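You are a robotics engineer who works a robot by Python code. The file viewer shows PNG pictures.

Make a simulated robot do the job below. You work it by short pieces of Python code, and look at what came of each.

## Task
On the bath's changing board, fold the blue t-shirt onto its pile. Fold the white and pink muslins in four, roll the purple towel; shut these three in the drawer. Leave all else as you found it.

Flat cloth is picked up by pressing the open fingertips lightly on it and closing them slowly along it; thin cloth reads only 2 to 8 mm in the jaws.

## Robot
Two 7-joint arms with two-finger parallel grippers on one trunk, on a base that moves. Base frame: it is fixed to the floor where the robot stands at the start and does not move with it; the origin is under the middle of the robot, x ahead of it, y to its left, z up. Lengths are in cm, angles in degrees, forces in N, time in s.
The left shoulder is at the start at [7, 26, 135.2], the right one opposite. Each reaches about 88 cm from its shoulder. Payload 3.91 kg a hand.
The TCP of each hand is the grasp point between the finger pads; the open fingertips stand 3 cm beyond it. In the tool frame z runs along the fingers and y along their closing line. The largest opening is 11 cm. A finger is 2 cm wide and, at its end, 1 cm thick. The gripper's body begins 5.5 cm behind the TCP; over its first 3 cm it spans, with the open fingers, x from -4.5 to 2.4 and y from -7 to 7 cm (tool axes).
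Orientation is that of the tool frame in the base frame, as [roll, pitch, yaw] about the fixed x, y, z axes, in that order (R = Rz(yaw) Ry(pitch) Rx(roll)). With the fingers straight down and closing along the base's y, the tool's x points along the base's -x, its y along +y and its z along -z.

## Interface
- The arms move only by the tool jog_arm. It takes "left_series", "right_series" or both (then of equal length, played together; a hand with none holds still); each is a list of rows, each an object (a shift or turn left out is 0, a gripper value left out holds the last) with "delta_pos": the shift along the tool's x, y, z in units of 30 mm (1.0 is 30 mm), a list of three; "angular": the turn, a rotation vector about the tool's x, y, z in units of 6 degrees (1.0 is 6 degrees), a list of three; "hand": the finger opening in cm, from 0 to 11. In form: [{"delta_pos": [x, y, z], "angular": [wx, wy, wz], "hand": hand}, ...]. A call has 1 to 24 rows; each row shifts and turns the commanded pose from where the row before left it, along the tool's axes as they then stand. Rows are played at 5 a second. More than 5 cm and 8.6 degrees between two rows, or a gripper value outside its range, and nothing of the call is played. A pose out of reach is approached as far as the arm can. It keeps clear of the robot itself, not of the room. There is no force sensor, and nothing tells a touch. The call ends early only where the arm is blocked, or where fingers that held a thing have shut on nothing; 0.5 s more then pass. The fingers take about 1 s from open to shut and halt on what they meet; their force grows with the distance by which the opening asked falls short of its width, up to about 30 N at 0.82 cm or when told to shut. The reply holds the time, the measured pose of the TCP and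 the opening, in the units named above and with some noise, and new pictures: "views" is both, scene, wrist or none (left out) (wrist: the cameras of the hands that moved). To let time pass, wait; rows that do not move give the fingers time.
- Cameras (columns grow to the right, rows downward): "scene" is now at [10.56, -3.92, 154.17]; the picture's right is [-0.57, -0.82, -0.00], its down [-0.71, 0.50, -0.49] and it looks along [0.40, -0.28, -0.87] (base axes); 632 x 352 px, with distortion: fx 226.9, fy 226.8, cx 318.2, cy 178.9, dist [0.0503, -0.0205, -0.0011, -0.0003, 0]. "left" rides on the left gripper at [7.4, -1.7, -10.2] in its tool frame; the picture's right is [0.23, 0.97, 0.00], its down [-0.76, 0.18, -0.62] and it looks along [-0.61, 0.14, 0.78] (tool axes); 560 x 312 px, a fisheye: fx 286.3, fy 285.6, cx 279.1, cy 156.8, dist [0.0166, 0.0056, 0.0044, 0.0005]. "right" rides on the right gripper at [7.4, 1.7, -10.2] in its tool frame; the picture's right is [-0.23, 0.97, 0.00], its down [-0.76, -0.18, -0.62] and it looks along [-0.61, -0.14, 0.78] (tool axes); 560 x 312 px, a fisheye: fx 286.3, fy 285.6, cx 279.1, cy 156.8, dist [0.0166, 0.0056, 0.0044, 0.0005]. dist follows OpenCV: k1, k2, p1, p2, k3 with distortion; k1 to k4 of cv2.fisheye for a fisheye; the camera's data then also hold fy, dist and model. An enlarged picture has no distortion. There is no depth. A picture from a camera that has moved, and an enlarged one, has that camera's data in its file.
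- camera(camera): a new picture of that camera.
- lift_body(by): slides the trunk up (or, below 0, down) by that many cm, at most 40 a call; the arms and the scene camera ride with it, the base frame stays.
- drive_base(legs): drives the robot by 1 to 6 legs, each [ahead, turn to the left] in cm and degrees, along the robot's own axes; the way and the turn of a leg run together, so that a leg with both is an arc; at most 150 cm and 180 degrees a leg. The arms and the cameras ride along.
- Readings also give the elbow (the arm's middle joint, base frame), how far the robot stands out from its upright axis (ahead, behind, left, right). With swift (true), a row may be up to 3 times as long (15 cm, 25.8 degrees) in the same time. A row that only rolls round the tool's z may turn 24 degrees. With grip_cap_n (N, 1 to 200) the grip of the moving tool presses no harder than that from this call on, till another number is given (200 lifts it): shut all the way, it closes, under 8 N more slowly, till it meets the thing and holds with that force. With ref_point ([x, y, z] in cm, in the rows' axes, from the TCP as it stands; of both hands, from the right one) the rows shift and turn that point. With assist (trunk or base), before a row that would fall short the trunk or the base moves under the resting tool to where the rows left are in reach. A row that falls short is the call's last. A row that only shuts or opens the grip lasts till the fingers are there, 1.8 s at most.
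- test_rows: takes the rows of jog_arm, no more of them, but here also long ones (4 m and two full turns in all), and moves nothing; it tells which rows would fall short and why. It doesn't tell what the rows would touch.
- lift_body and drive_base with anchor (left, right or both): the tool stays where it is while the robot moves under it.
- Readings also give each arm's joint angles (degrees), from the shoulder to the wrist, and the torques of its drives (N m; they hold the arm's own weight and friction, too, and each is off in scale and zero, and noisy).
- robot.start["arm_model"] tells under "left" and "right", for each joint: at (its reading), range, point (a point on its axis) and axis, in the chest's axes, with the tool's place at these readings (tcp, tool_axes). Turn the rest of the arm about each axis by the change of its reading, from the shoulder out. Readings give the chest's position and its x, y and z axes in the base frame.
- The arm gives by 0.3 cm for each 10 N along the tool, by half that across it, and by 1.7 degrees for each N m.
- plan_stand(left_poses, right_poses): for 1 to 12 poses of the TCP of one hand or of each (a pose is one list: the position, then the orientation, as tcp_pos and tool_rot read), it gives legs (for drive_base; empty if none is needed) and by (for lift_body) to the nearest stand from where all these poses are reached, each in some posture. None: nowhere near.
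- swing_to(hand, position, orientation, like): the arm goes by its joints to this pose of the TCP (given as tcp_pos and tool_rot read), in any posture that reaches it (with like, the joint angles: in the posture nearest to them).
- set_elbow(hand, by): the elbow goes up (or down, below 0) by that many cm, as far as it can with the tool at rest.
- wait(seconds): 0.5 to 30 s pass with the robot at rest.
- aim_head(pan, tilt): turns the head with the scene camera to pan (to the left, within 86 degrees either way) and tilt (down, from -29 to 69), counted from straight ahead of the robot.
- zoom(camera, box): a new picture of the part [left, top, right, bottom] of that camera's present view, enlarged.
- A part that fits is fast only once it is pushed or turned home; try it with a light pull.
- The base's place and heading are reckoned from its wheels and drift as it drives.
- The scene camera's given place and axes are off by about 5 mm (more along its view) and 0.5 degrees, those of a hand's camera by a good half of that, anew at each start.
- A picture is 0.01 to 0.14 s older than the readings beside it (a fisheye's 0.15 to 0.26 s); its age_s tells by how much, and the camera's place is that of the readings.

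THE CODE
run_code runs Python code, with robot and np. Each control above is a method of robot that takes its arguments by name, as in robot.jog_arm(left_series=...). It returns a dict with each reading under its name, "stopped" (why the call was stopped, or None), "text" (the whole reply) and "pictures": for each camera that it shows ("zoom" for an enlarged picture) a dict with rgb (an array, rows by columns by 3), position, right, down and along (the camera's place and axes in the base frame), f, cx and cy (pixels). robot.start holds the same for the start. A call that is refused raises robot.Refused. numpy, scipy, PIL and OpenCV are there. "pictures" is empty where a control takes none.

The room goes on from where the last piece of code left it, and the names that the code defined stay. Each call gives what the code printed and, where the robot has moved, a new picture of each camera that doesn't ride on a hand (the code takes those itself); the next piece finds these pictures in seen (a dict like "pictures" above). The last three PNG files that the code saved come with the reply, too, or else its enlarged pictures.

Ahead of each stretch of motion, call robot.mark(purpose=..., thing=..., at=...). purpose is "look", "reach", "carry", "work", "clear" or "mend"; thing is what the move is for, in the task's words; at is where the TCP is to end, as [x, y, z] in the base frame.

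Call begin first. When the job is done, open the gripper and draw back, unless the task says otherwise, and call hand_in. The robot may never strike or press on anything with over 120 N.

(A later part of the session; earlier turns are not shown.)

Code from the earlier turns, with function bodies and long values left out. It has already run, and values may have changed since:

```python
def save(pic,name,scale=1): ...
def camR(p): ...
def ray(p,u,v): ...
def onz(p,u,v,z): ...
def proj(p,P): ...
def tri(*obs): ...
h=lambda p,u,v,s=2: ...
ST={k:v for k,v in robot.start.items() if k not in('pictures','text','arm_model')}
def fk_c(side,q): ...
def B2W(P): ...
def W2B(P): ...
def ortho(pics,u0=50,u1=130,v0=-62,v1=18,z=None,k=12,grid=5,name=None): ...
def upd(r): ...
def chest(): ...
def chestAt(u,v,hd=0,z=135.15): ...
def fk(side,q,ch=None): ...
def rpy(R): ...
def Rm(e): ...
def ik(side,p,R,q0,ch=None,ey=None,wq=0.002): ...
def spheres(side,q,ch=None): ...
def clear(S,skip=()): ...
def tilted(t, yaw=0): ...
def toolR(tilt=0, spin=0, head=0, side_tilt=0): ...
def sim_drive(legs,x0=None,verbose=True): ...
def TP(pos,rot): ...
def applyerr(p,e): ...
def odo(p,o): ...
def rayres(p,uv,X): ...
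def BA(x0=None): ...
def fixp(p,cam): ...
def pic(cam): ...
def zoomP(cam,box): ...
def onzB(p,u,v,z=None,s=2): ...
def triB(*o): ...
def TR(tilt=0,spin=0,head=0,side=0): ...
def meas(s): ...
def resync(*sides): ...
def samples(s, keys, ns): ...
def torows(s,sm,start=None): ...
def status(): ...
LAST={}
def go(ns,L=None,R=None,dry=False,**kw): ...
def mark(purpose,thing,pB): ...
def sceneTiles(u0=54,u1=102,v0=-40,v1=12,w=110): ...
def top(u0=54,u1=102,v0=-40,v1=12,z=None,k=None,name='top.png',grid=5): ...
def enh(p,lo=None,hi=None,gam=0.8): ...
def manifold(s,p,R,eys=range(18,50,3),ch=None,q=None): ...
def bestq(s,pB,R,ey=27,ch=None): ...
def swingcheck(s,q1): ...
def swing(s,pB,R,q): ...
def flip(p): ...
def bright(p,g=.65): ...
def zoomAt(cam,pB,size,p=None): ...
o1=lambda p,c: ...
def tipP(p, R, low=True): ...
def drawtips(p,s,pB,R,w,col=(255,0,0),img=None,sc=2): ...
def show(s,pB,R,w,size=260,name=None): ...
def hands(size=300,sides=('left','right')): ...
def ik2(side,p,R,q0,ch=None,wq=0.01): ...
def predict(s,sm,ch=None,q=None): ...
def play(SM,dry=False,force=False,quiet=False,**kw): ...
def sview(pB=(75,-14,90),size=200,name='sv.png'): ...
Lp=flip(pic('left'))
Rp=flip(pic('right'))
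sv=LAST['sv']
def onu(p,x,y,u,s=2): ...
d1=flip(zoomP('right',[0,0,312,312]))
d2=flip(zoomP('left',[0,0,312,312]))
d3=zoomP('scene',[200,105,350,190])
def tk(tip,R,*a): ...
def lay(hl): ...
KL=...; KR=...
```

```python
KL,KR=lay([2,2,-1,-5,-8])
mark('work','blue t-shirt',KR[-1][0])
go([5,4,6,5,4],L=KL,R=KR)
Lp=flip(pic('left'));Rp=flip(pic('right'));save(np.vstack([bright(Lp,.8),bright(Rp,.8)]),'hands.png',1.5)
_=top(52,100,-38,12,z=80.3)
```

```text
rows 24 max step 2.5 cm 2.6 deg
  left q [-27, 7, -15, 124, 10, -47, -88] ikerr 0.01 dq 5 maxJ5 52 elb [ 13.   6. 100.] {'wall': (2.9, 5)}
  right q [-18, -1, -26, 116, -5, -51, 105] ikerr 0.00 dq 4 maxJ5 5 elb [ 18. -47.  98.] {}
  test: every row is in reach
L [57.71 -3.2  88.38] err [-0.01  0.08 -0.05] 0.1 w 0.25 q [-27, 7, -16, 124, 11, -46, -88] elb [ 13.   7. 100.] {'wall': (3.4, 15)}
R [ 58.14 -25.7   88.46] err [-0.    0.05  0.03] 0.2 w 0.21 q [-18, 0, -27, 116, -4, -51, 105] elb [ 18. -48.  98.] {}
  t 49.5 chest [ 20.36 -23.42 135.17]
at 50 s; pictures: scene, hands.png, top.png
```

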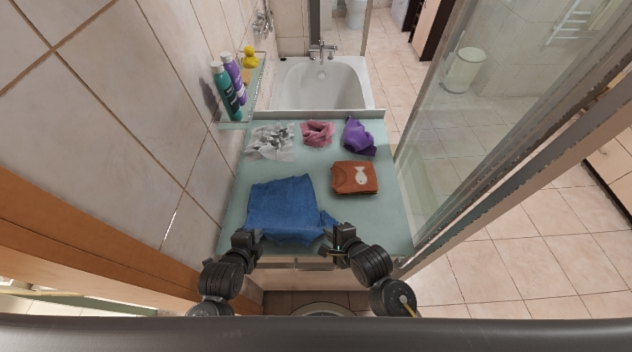

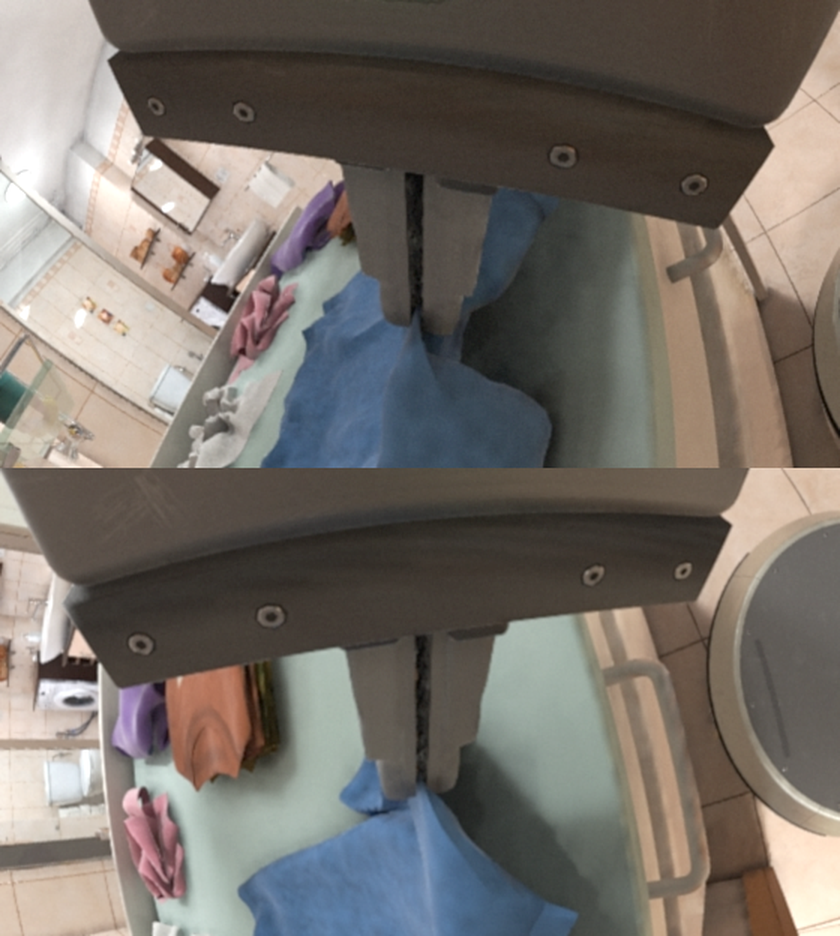

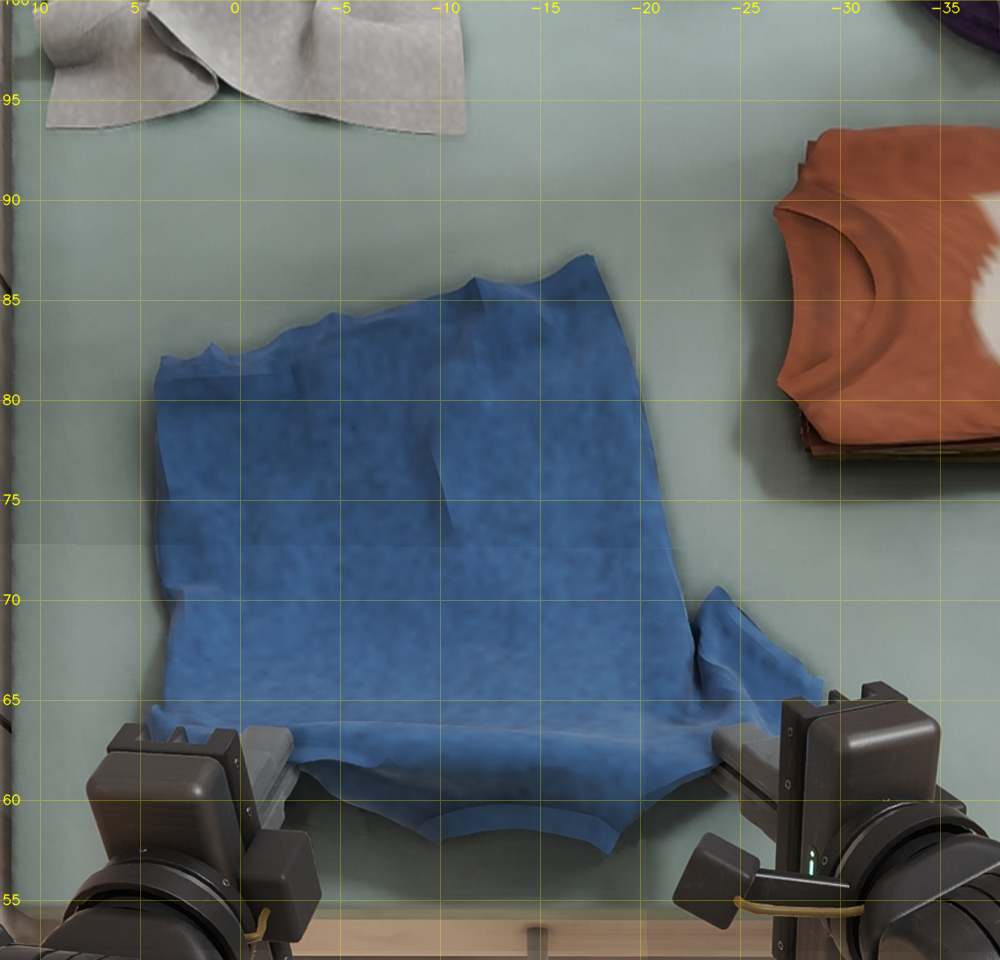

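```python
KL=[tk([61,-3.6,81.7],TR(38,-85,-8),0,'s'),(None,None,2.6)]
KR=[tk([61,-24.4,81.7],TR(38,-115,36),0,'s'),(None,None,2.6)]
mark('work','blue t-shirt',KR[0][0]);go([6,3],L=KL,R=KR,quiet=True)
KL=[tk([58.5,-3.4,85.5],TR(40,-82,-8),3),tk([54,-3.5,87.5],TR(45,-70,-8),4)]
KR=[tk([58.5,-26,85.5],TR(40,-108,34),3),tk([54,-33,87.5],TR(45,-80,28),4)]
mark('clear','blue t-shirt',KR[1][0]);go([3,5],L=KL,R=KR,quiet=True)
_=top(52,92,-36,12,z=80.3)
Lp=flip(pic('left'));Rp=flip(pic('right'));save(np.vstack([bright(Lp,.8),bright(Rp,.8)]),'hands.png',1.5)
```

```text
L [59.12 -3.22 84.09] err [-0.05  0.12  0.03] 0.2 w 2.6 q [-20, 7, -15, 117, 8, -58, -85] elb [17.  6. 99.] {}
R [ 59.49 -25.42  84.12] err [-0.01  0.06  0.06] 0.1 w 2.62 q [-12, -3, -29, 108, 2, -61, 101] elb [ 22. -46.  98.] {}
  t 56.6 chest [ 20.32 -23.45 135.13]
L [51.8  -3.15 89.6 ] err [-0.1   0.05 -0.02] 0.2 w 4.09 q [-35, 6, -16, 132, 14, -51, -79] elb [  8.   5. 102.] {}
R [ 52.09 -33.96  89.68] err [-0.04  0.04  0.06] 0.3 w 4.12 q [-23, 16, -37, 129, 17, -55, 73] elb [ 15. -58. 100.] {}
  t 59.2 chest [ 20.31 -23.45 135.17]
at 59 s; pictures: scene, top.png, hands.png
```

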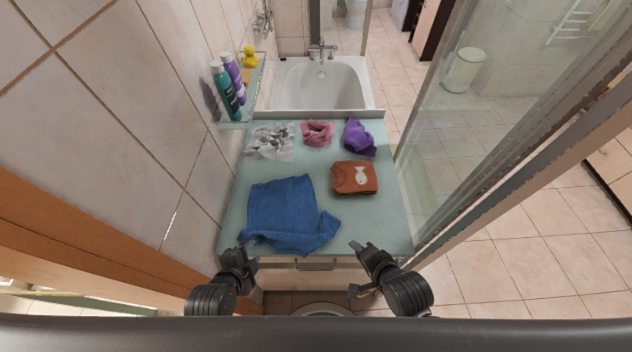

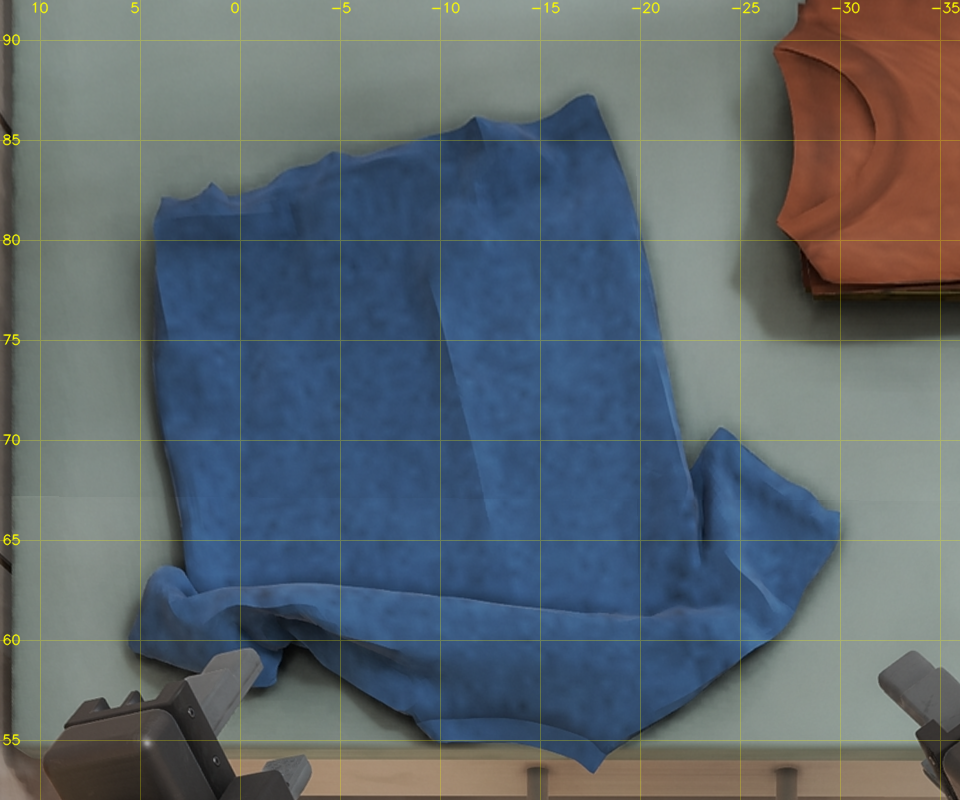

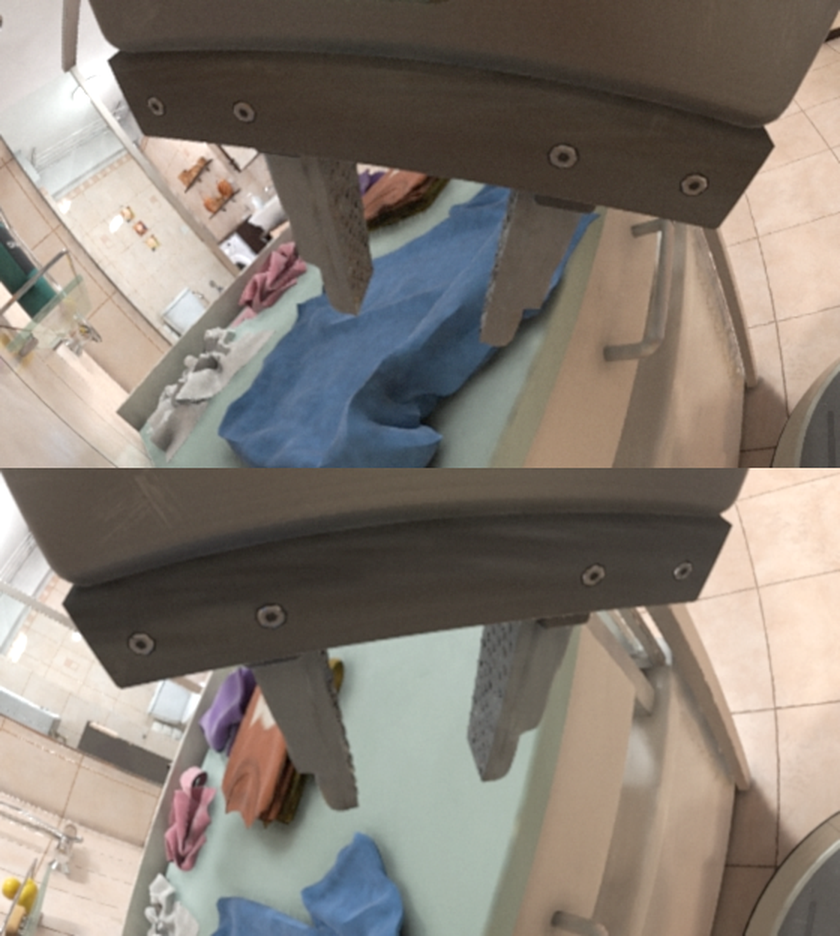

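```python
e1=zoomAt('scene',[61,-1,81],70);save(bright(e1,.8),'e1.png',2)
e2=zoomAt('left',[60,0,81],220);save(bright(e2,.8),'e2.png',2)
e3=zoomAt('right',[62,-12,81],312);save(bright(e3,.8),'e3.png',2)
```

```text
at 59 s; pictures: e1.png, e2.png, e3.png
```

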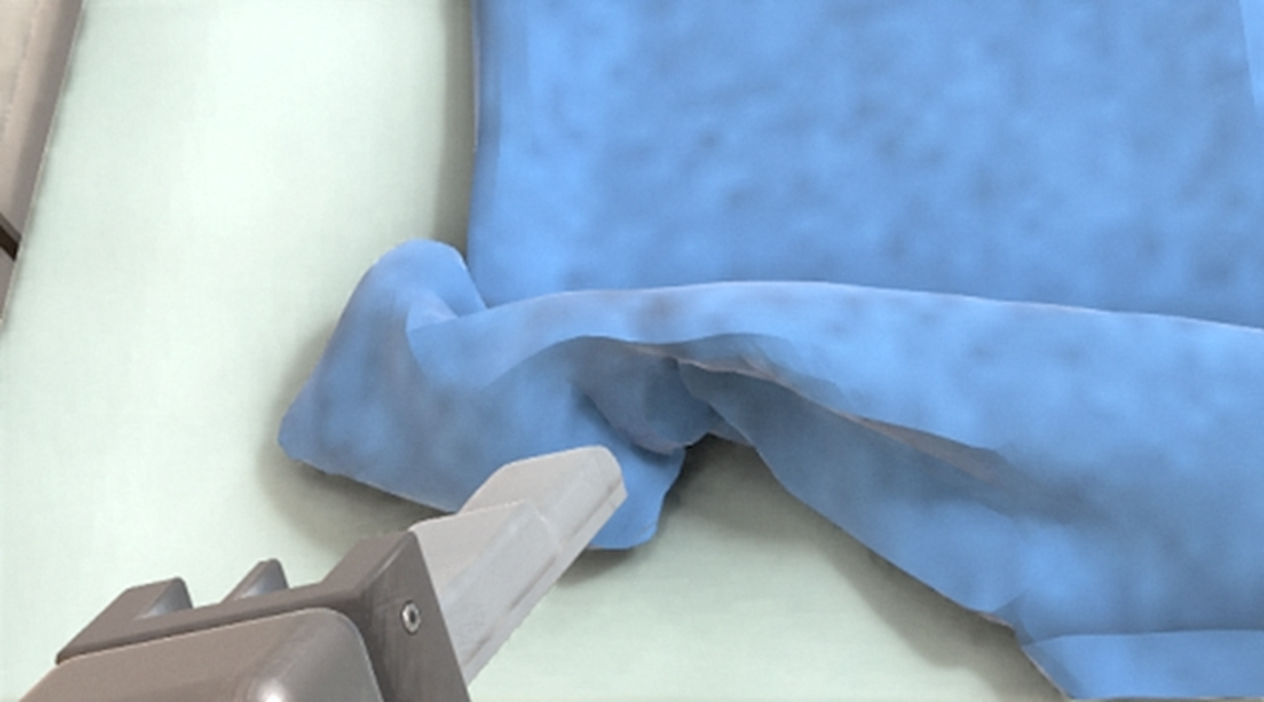

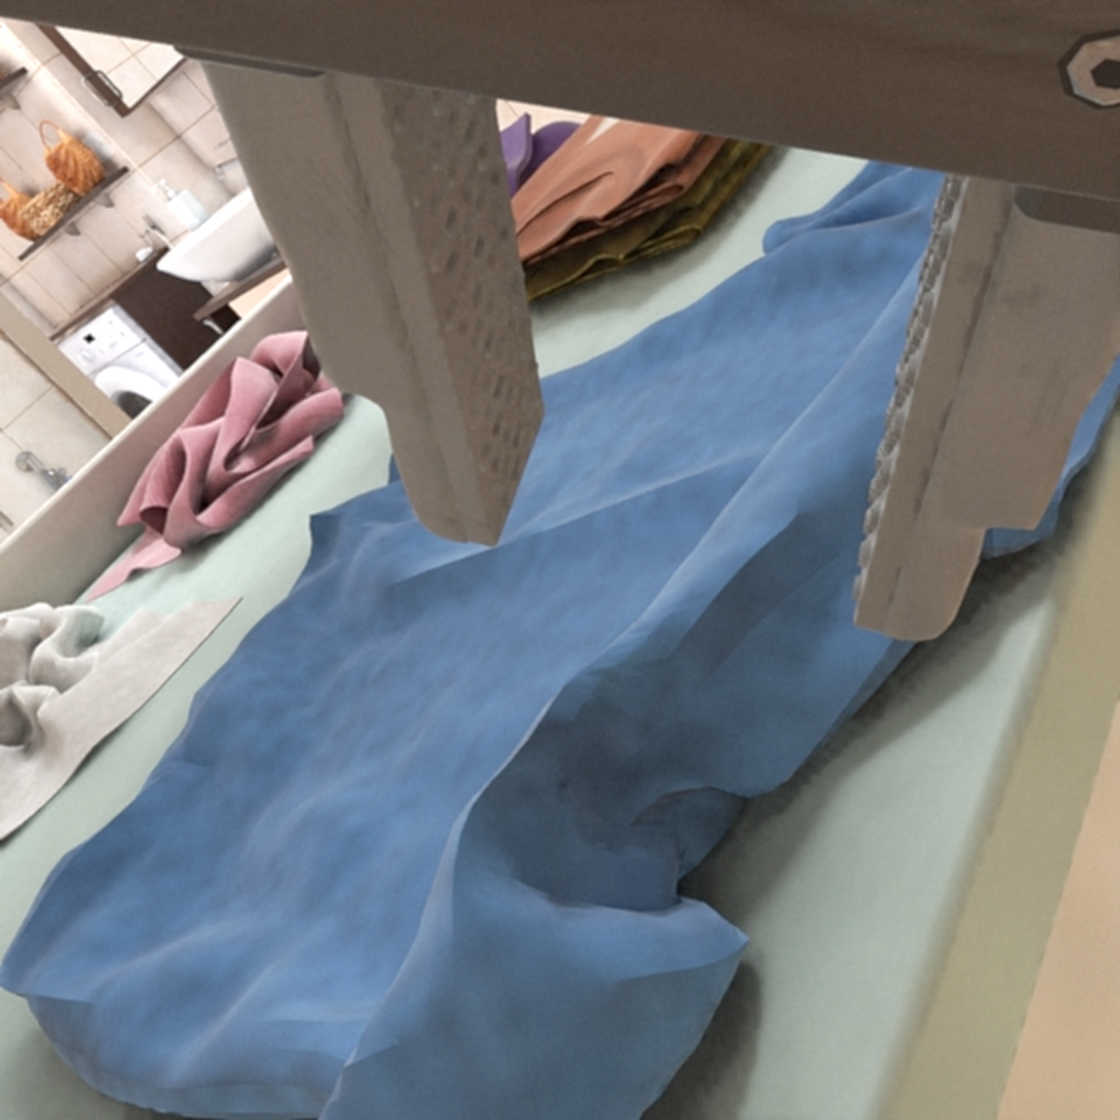

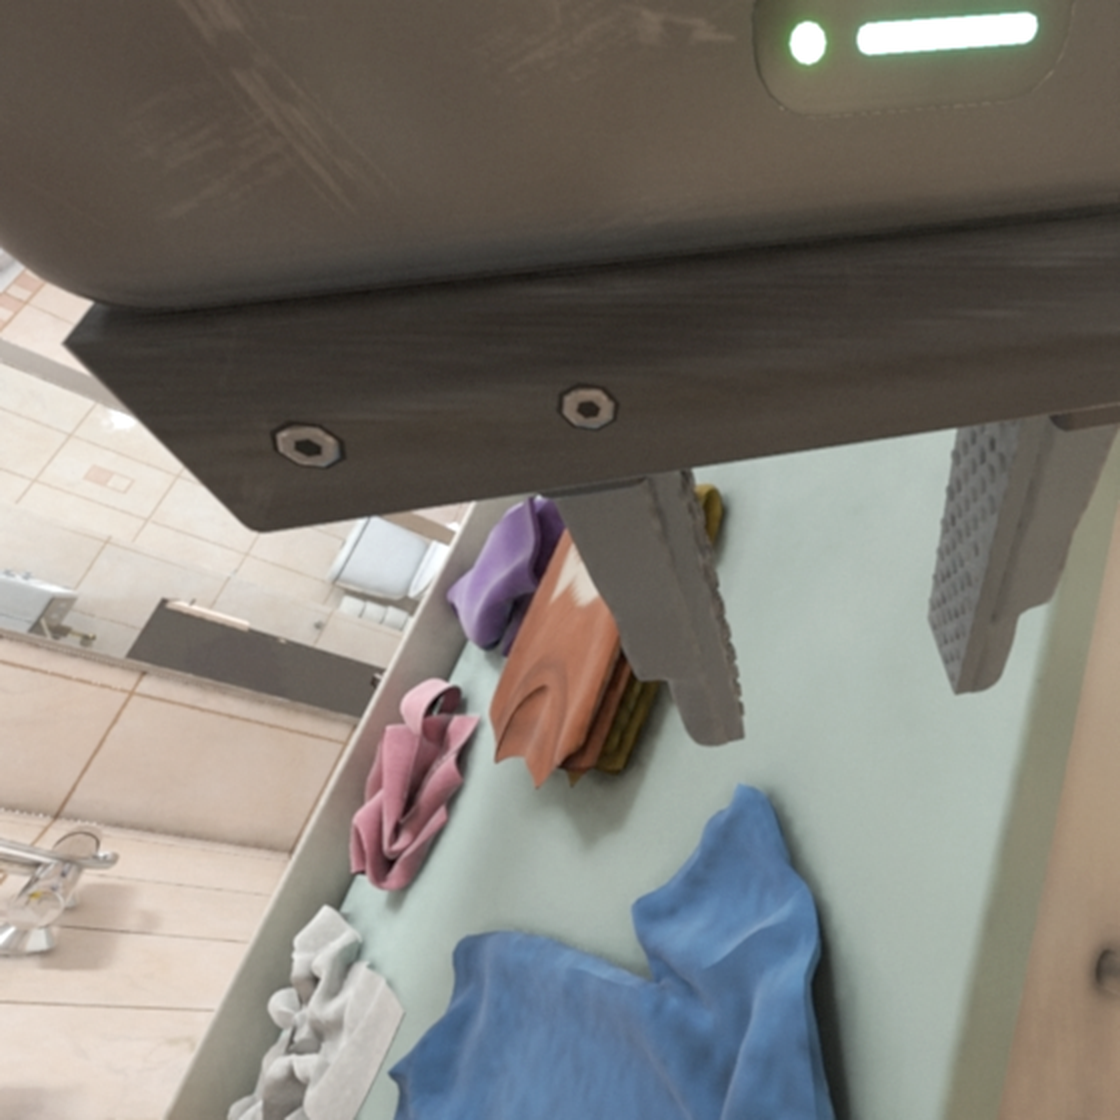

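```python
print(triB((e1,640,545),(e2,748,940)))
RLg=TR(30,5,-5);RRg=TR(30,-15,28)
gL=tipP([58.6,-0.7,79.75],RLg);gR=tipP([65.7,-29.2,79.75],RRg)
KL=[(gL+[-2.5,-1,5.5],TR(38,-30,-7),4.2),(gL+[-.3,0,3],RLg,4.2)]
KR=[(gR+[-6,-2,6],TR(38,-45,28),4.2),(gR+[-.3,0,3],RRg,4.2)]
mark('reach','blue t-shirt',gR);go([6,6],L=KL,R=KR)
def show2(L=None,R=None,size=240,name='hands.png'):
    ims=[]
    for s,a in(('left',L),('right',R)):
        if a is None: continue
        pB,Rg,w=a;tip=np.array(pB)+3*W2B(Rg[:,2]);z=zoomAt(s,tip,size);LAST[s]=z;ims.append(drawtips(z,s,pB,Rg,w,sc=1.4))
    save(np.hstack(ims),name)
show2((gL,RLg,4.2),(gR,RRg,4.2))
```

```text
(array([57.57, -1.69, 80.72]), array([0.01, 0.01]))
rows 12 max step 1.3 cm 8.0 deg
  left q [-21, -5, -3, 123, 9, -72, -10] ikerr 0.01 dq 9 maxJ5 15 elb [16. -1. 99.] {}
  right q [3, 8, -32, 107, -21, -74, 43] ikerr 0.01 dq 8 maxJ5 21 elb [ 32. -53.  98.] {}
  test: every row is in reach
L [56.78 -0.47 85.77] err [-0.02  0.1  -0.03] 0.3 w 4.09 q [-22, -4, -2, 123, 4, -72, -5] elb [16.  0. 99.] {}
R [ 64.12 -29.93  85.87] err [ 0.04 -0.03  0.09] 0.2 w 4.12 q [3, 8, -32, 107, -20, -74, 42] elb [ 32. -53.  98.] {}
  t 62.1 chest [ 20.31 -23.49 135.15]
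at 62 s; pictures: scene, hands.png
```

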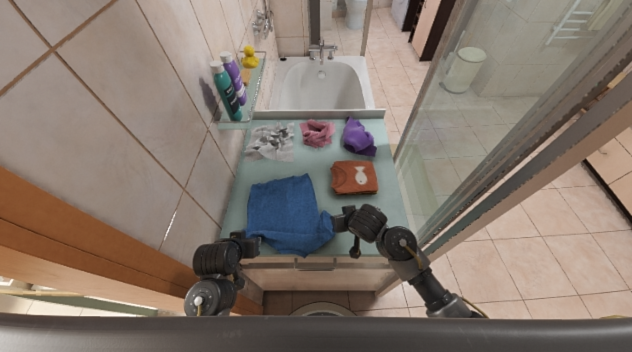

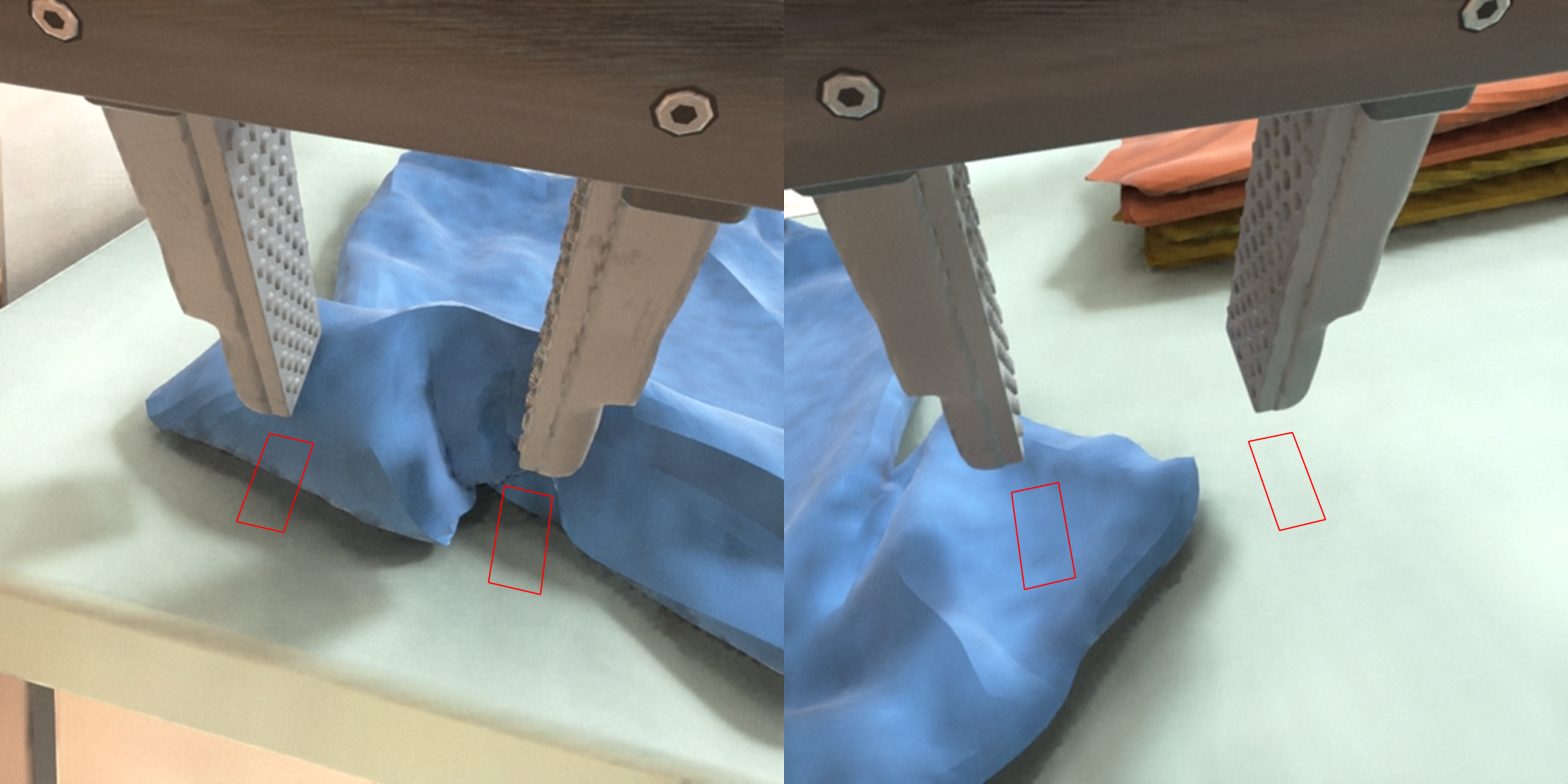

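```python
RLg=TR(30,-12,-5);gL=tipP([58.7,-0.4,79.75],RLg)
def pinch(L=None,R=None,n=4,nc=6):
    K={}
    for s,a in(('L',L),('R',R)):
        if a is not None: K[s]=[(a[0],a[1],a[2],'s'),(None,None,a[2]),(None,None,0),(None,None,0)]
    return go([n,1,nc,1],quiet=True,**K)
pinch(L=(gL,RLg,4.2),R=(gR,RRg,4.2))
print(ST['left_joint torques'],ST['right_joint torques'])
hands(260)
```

```text
L [57.14 -0.29 83.2 ] err [-0.07 -0.02  0.41] 0.7 w 0.69 q [-21, 3, -6, 118, 0, -66, -11] elb [17.  4. 99.] {}
R [ 64.36 -29.88  83.21] err [-0.01  0.02  0.43] 0.6 w 0.23 q [5, 11, -38, 102, -16, -69, 44] elb [ 33. -55.  98.] {}
  t 70.0 chest [ 20.18 -23.52 135.14]
[-0.73, 1.68, 0.93, 4.9, 0.57, -0.05, -0.15] [5.77, -1.42, 2.13, 5.48, 0.12, -0.41, 0.1]
at 70 s; pictures: scene, hands.png
```

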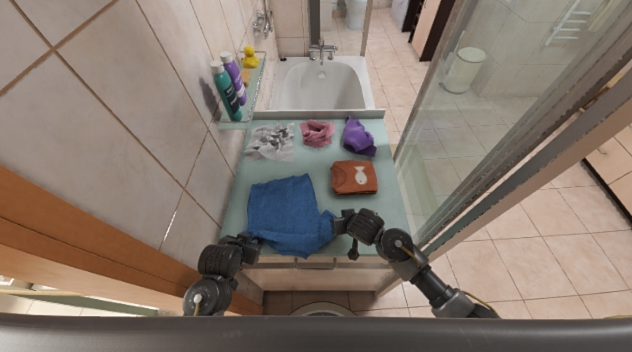

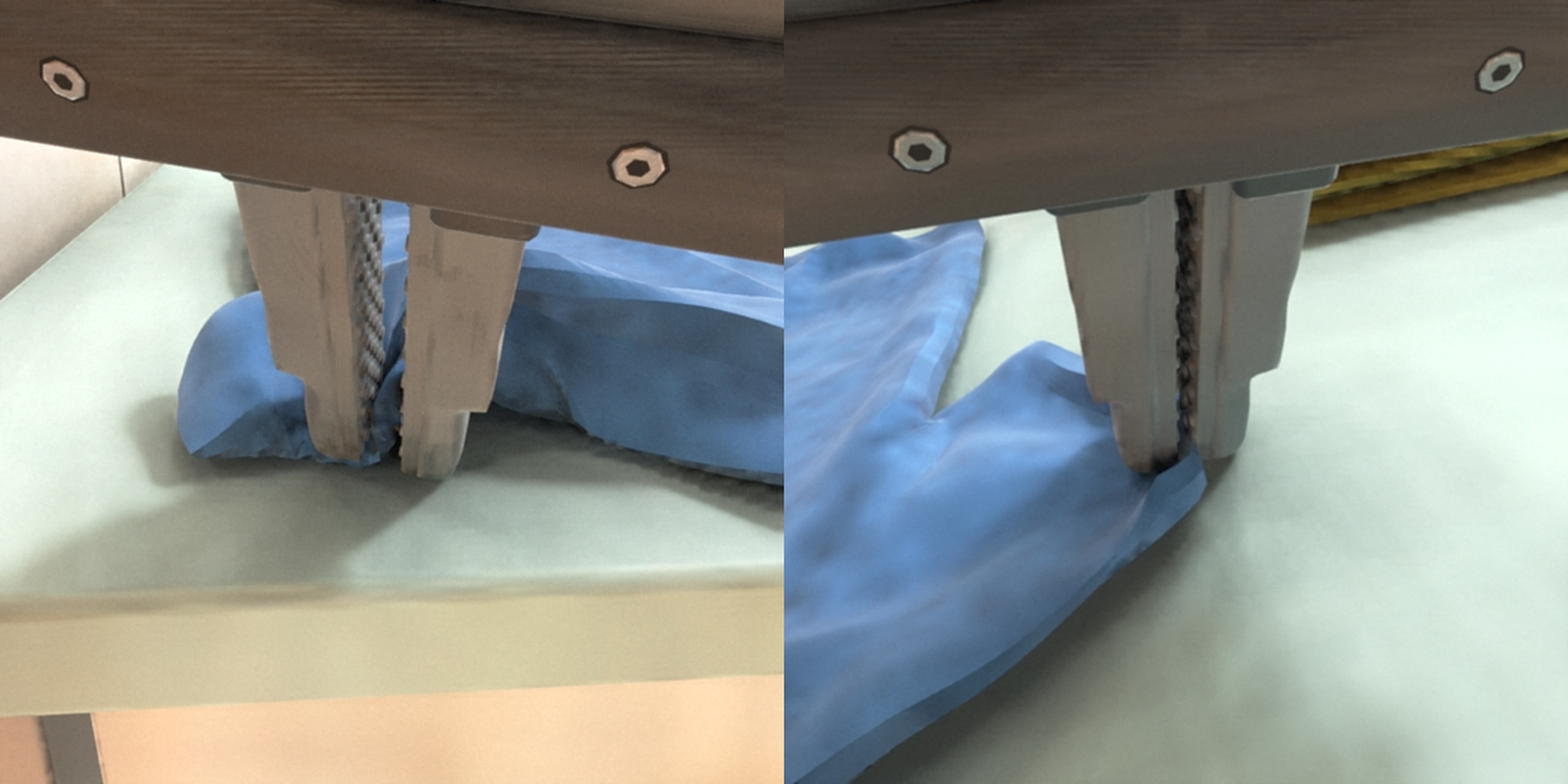

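```python
ZT=79.95
KL=[tk([56.5,1.5,83],TR(32,-5,2)),tk([54.3,5.3,82.5],TR(35,0,15))]
KR=[tk([65,-29.8,82.3],TR(30,-15,28)),tk([63,-30.8,82.3],TR(30,-15,28))]
mark('work','blue t-shirt',KL[1][0]);go([4,5],L=KL,R=KR)
_=top(50,92,-36,12,z=80.3);hands(300)
```

```text
rows 9 max step 1.2 cm 4.2 deg
  left q [-29, -5, -4, 125, 29, -59, -16] ikerr 0.01 dq 6 maxJ5 29 elb [ 12.  -1. 101.] {'wall': (0.2, 13)}
  right q [0, 12, -34, 110, -20, -73, 44] ikerr 0.00 dq 2 maxJ5 21 elb [ 30. -56.  98.] {}
  test: every row is in reach
Traceback (most recent call last):
  File "code42", line 5, in <module>
    mark('work','blue t-shirt',KL[1][0]);go([4,5],L=KL,R=KR)
                                         ~~^^^^^^^^^^^^^^^^^
  File "code17", line 75, in go
    return play(SM,dry,**kw)
  File "code28", line 33, in play
    if bad and not force: raise RuntimeError('NOT PLAYED')
                          ^^^^^^^^^^^^^^^^^^^^^^^^^^^^^^^^
RuntimeError: NOT PLAYED
at 70 s; pictures: scene
```

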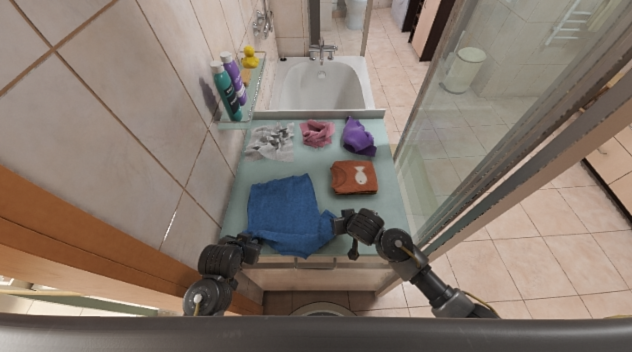

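```python
def spheres(side,q,ch=None):
    p,R,pts,axs=fk(side,q,ch);S=[]
    for a,b,rs in((pts[1],pts[3],[6]*6),(pts[3],pts[4],[6,5,4.5,5]),(pts[4],pts[5],[5,5.5])):
        for t,r in zip(np.linspace(0,1,len(rs)),rs): S.append([*(a+(b-a)*t),r])
    for o,r in(((0,0,-13),4.6),((-1,3.4,-8.3),3.4),((-1,-3.4,-8.3),3.4),((7.4,1.7*(1 if side=='right' else -1),-11),2.6),((0,6,1.5),1.5),((0,-6,1.5),1.5)):
        S.append([*(p+R@np.array(o,float)),r])
    return np.array(S)
KL=[tk([56.5,1.5,83],TR(32,-5,2)),tk([54.3,5.0,82.5],TR(35,0,15))]
mark('work','blue t-shirt',KL[1][0]);go([4,5],L=KL,R=KR)
_=top(50,92,-36,12,z=80.3);hands(300)
```

```text
rows 9 max step 1.2 cm 4.2 deg
  left q [-29, -6, -4, 125, 30, -58, -17] ikerr 0.01 dq 6 maxJ5 30 elb [ 12.  -2. 101.] {'wall': (1.6, 13)}
  right q [0, 12, -34, 110, -20, -73, 44] ikerr 0.00 dq 2 maxJ5 21 elb [ 30. -56.  98.] {}
  test: every row is in reach
L [52.58  4.45 84.98] err [-0.06 -0.11  0.02] 0.2 w 0.46 q [-29, -5, -5, 125, 30, -58, -16] elb [ 12.  -1. 101.] {'wall': (1.7, 13)}
R [ 61.66 -31.35  85.01] err [-0.02  0.15  0.11] 0.2 w 0.23 q [0, 12, -34, 110, -19, -73, 44] elb [ 30. -56.  98.] {}
  t 72.2 chest [ 20.34 -23.5  135.14]
at 72 s; pictures: scene, top.png, hands.png
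```

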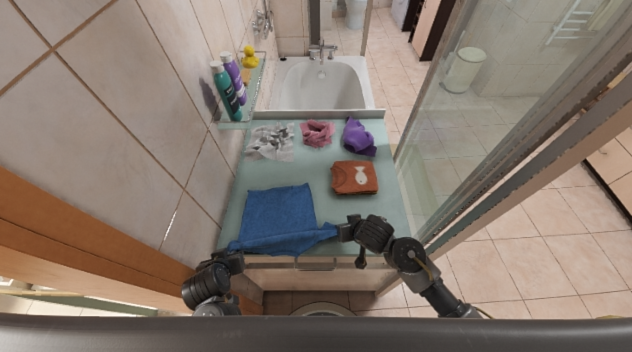

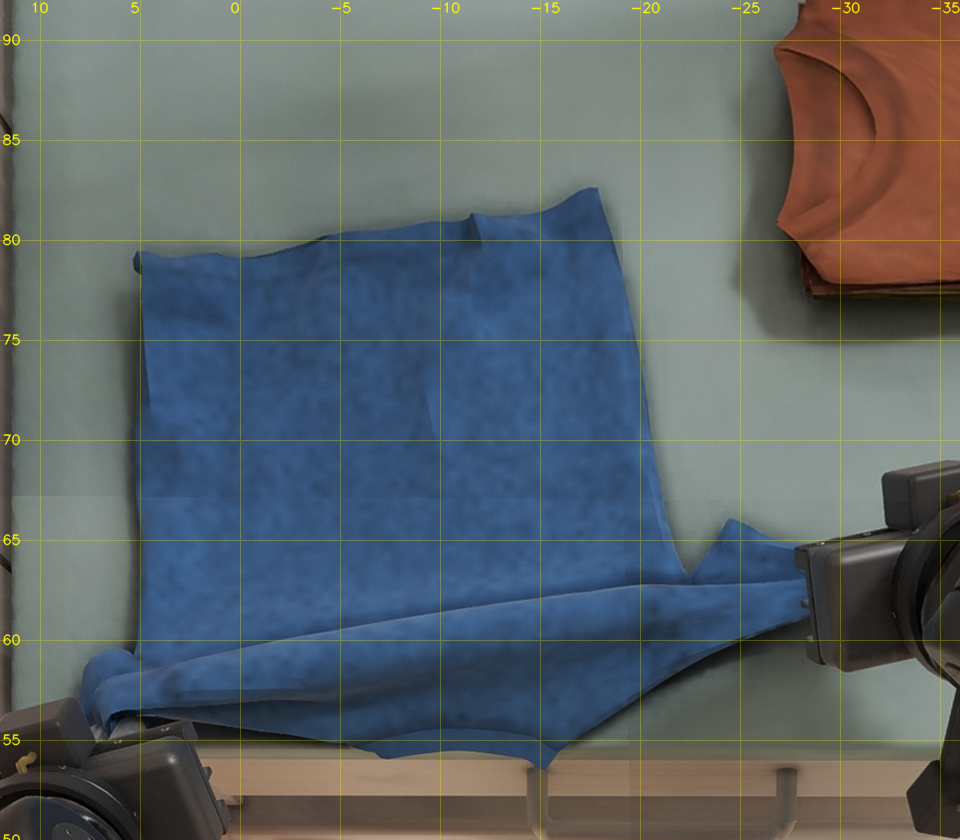

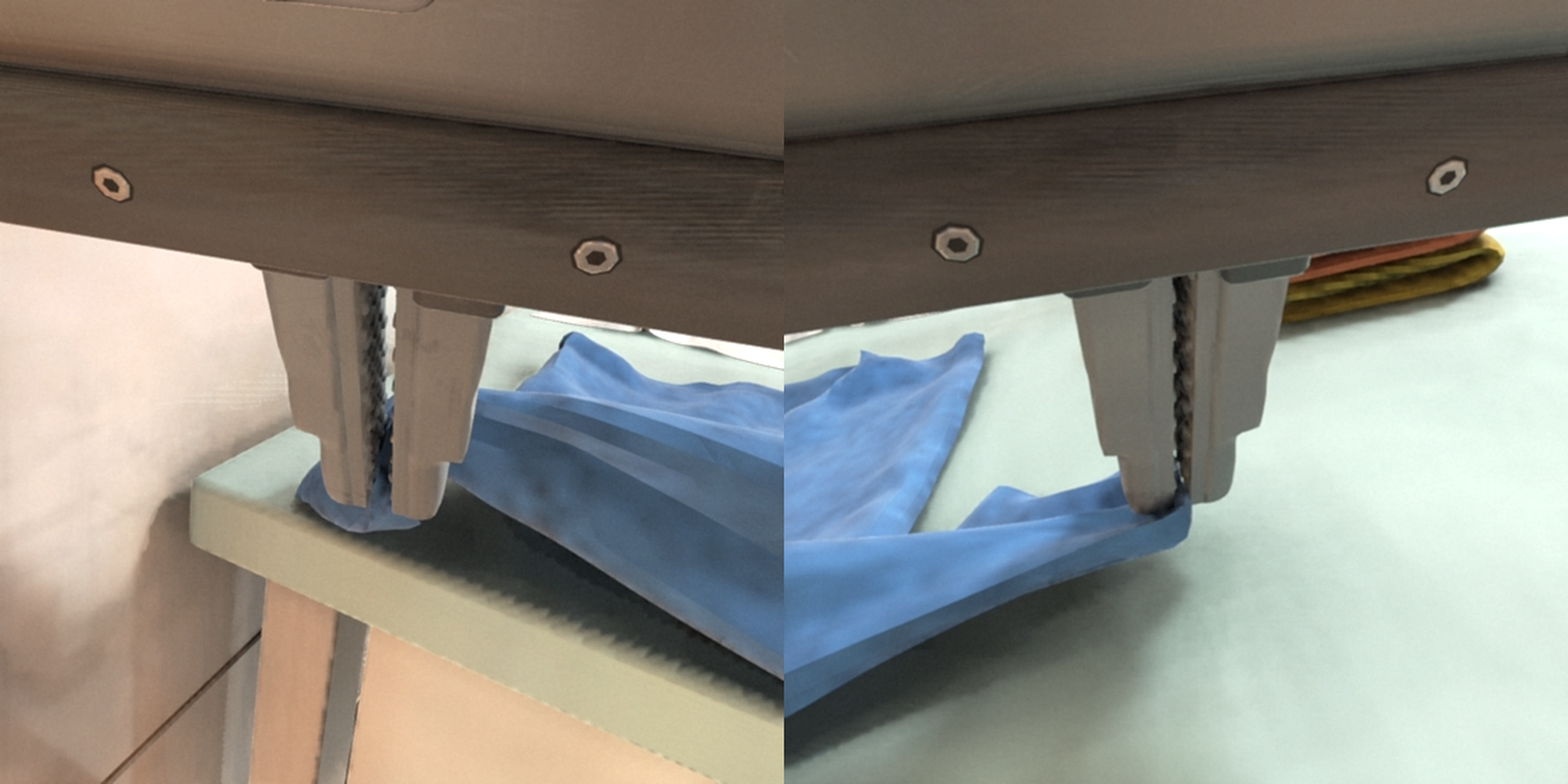

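```python
KL=[tk([56.3,4.8,80.9],TR(35,0,14),0,'s'),(None,None,3.4)]
KR=[tk([63,-30,80.8],TR(30,-15,28),0,'s'),(None,None,3.0)]
mark('clear','blue t-shirt',KR[0][0]);go([3,3],L=KL,R=KR,quiet=True)
RLg=TR(30,-8,8);RRg=TR(30,-15,25)
gL=tipP([78.0,3.9,ZT],RLg);gR=tipP([81.2,-17.0,ZT],RRg)
KL=[tk([57,4.2,85],TR(35,0,12),3.6),tk([68,3.5,87],TR(33,-4,10),4),(gL+[-.5,0,3],RLg,4)]
KR=[tk([63.5,-29.5,85],TR(30,-15,28),3.4),tk([73,-22,87],TR(30,-15,26),4),(gR+[-.5,0,3],RRg,4)]
mark('reach','blue t-shirt',gR);go([3,5,5],L=KL,R=KR)
show2((gL,RLg,4),(gR,RRg,4))
_=top(50,92,-36,12,z=80.3)
```

```text
L [54.66  4.49 83.38] err [0.03 0.1  0.02] 0.2 w 3.45 q [-26, -4, -4, 120, 26, -58, -12] elb [ 14.  -0. 100.] {'wall': (1.5, 13)}
R [ 61.71 -30.73  83.43] err [ 0.04 -0.03  0.03] 0.2 w 3.01 q [2, 14, -39, 107, -14, -70, 44] elb [ 31. -57.  98.] {}
  t 74.3 chest [ 20.33 -23.47 135.14]
rows 13 max step 3.1 cm 1.6 deg
  left q [11, -10, 4, 94, 38, -70, -45] ikerr 0.04 dq 11 maxJ5 71 elb [38. -4. 99.] {'wall': (1.8, 13)}
  right q [30, -8, -41, 66, -11, -64, 44] ikerr 0.01 dq 7 maxJ5 22 elb [ 48. -42. 104.] {}
  test: every row is in reach
L [76.07  3.8  86.  ] err [0.05 0.11 0.01] 0.2 w 4.05 q [11, -10, 4, 94, 37, -70, -43] elb [38. -4. 99.] {'wall': (1.8, 13)}
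R [ 79.38 -17.6   86.08] err [0.04 0.03 0.1 ] 0.3 w 4.03 q [30, -8, -42, 66, -11, -64, 45] elb [ 48. -43. 104.] {}
  t 77.6 chest [ 20.34 -23.41 135.15]
at 78 s; pictures: scene, hands.png, top.png
```

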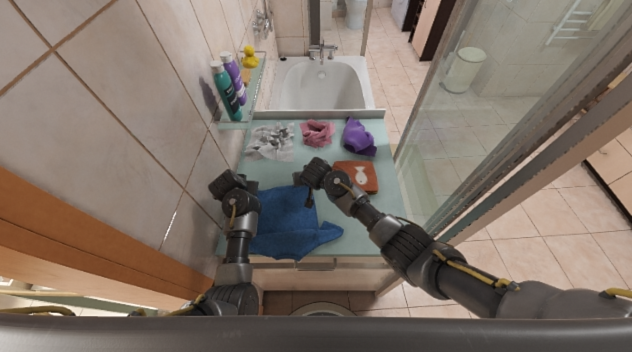

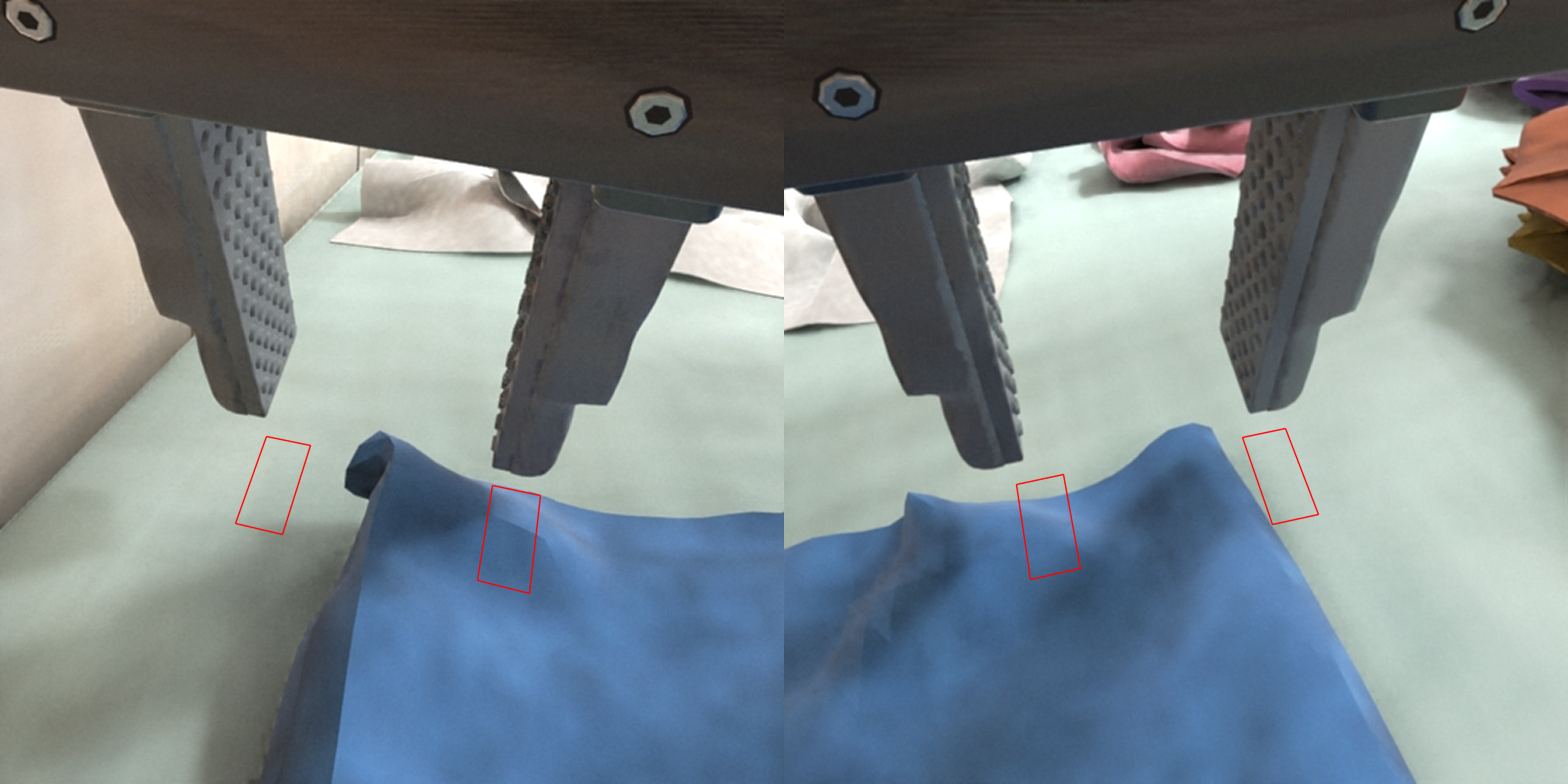

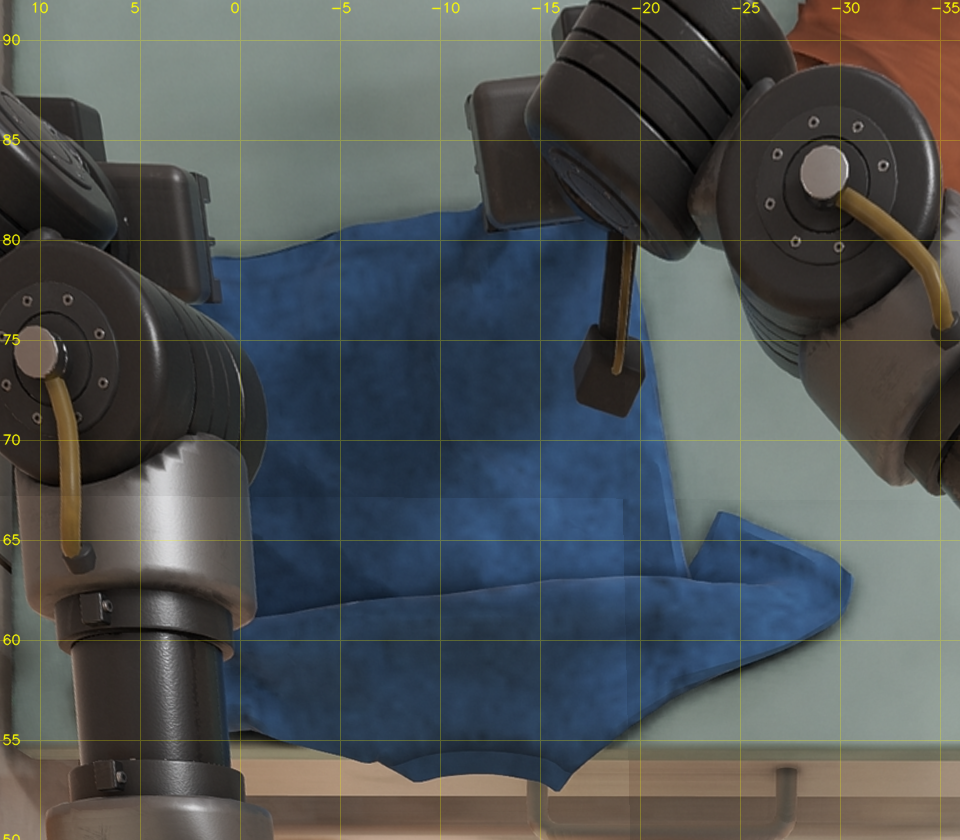

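```python
gL=tipP([77.5,4.1,ZT],RLg);gR=tipP([80.8,-17.3,ZT],RRg)
pinch(L=(gL,RLg,4.2),R=(gR,RRg,4.2));hands(260)
KL=[tk([77.5,3.4,90],TR(40,-8,8)),tk([79.5,2.2,98],TR(52,-8,6)),tk([84,1.5,91],TR(42,-8,5)),tk([87.5,1.2,83],TR(33,-8,5))]
KR=[tk([79.5,-18.3,90],TR(40,-18,25)),tk([80.3,-20,98],TR(52,-22,25)),tk([84.5,-21,91],TR(42,-24,25)),tk([87.7,-21.3,83],TR(33,-25,25))]
go([5,5,5,6],L=KL,R=KR,dry=True)
```

```text
STOPPED: stopped in row 2 (left hand): the arm was blocked (arm near the robot's body); the commanded pose is now the measured one []
L [76.03  3.78 85.88] err [0. 0. 0.] 0.0 w 4.05 q [11, -10, 4, 94, 37, -70, -43] elb [37. -4. 99.] {'wall': (1.7, 13)}
R [ 79.37 -17.64  85.95] err [0. 0. 0.] 0.0 w 4.03 q [30, -8, -42, 66, -11, -64, 45] elb [ 48. -43. 104.] {}
  t 78.3 chest [ 20.32 -23.44 135.15]
Traceback (most recent call last):
  File "code45", line 3, in <module>
    pinch(L=(gL,RLg,4.2),R=(gR,RRg,4.2));hands(260)
    ~~~~~^^^^^^^^^^^^^^^^^^^^^^^^^^^^^^^
  File "code41", line 7, in pinch
    return go([n,1,nc,1],quiet=True,**K)
  File "code17", line 75, in go
    return play(SM,dry,**kw)
  File "code28", line 39, in play
    resync(*SM);status();raise RuntimeError('stopped')
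                         ^^^^^^^^^^^^^^^^^^^^^^^^^^^^^
RuntimeError: stopped
at 78 s; pictures: scene
```

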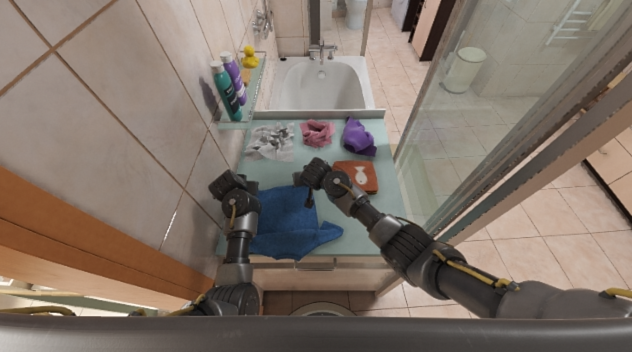

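```python
RLg=TR(30,-4,2);gL=tipP([77.5,4.0,ZT],RLg)
go([4,1],L=[(gL,RLg,4.2,'s'),(None,None,4.2)],R=[(gR,RRg,4.2,'s'),(None,None,4.2)],dry=True)
pinch(L=(gL,RLg,4.2),R=(gR,RRg,4.2),n=5);hands(260)
KL=[tk([77.5,3.2,90],TR(40,-4,2)),tk([79.5,2.2,98],TR(52,-4,2)),tk([84,1.5,91],TR(42,-4,1)),tk([87.5,1.2,83],TR(33,-4,0))]
KR=[tk([79.5,-18.3,90],TR(40,-18,25)),tk([80.3,-20,98],TR(52,-22,25)),tk([84.5,-21,91],TR(42,-24,25)),tk([87.7,-21.3,83],TR(33,-25,25))]
go([5,5,5,6],L=KL,R=KR,dry=True)
```

```text
rows 5 max step 1.0 cm 1.0 deg
  left q [10, -11, 11, 90, 18, -67, -34] ikerr 0.01 dq 7 maxJ5 32 elb [37. -4. 99.] {'wall': (1.2, 13)}
  right q [30, -8, -43, 60, -9, -58, 45] ikerr 0.00 dq 2 maxJ5 11 elb [ 48. -42. 104.] {'pile': (3.3, 14)}
  test: every row is in reach
L [75.99  3.84 83.32] err [-0.02 -0.11  0.32] 0.4 w 0.23 q [9, -10, 10, 91, 18, -67, -32] elb [36. -4. 99.] {'wall': (1.4, 13)}
R [ 79.41 -17.82  83.25] err [-0.03  0.11  0.27] 0.3 w 0.25 q [30, -8, -43, 60, -10, -58, 44] elb [ 48. -42. 104.] {}
  t 82.5 chest [ 20.2  -23.5  135.16]
rows 21 max step 2.2 cm 3.3 deg
  left q [23, -9, 8, 73, 15, -61, -27] ikerr 0.00 dq 5 maxJ5 22 elb [ 45.  -3. 102.] {'wall': (1.4, 13)}
  right q [35, -8, -32, 53, -12, -53, 46] ikerr 0.00 dq 6 maxJ5 12 elb [ 51. -43. 106.] {'post': (1.0, 5)}
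  test: every row is in reach
at 83 s; pictures: scene, hands.png
```

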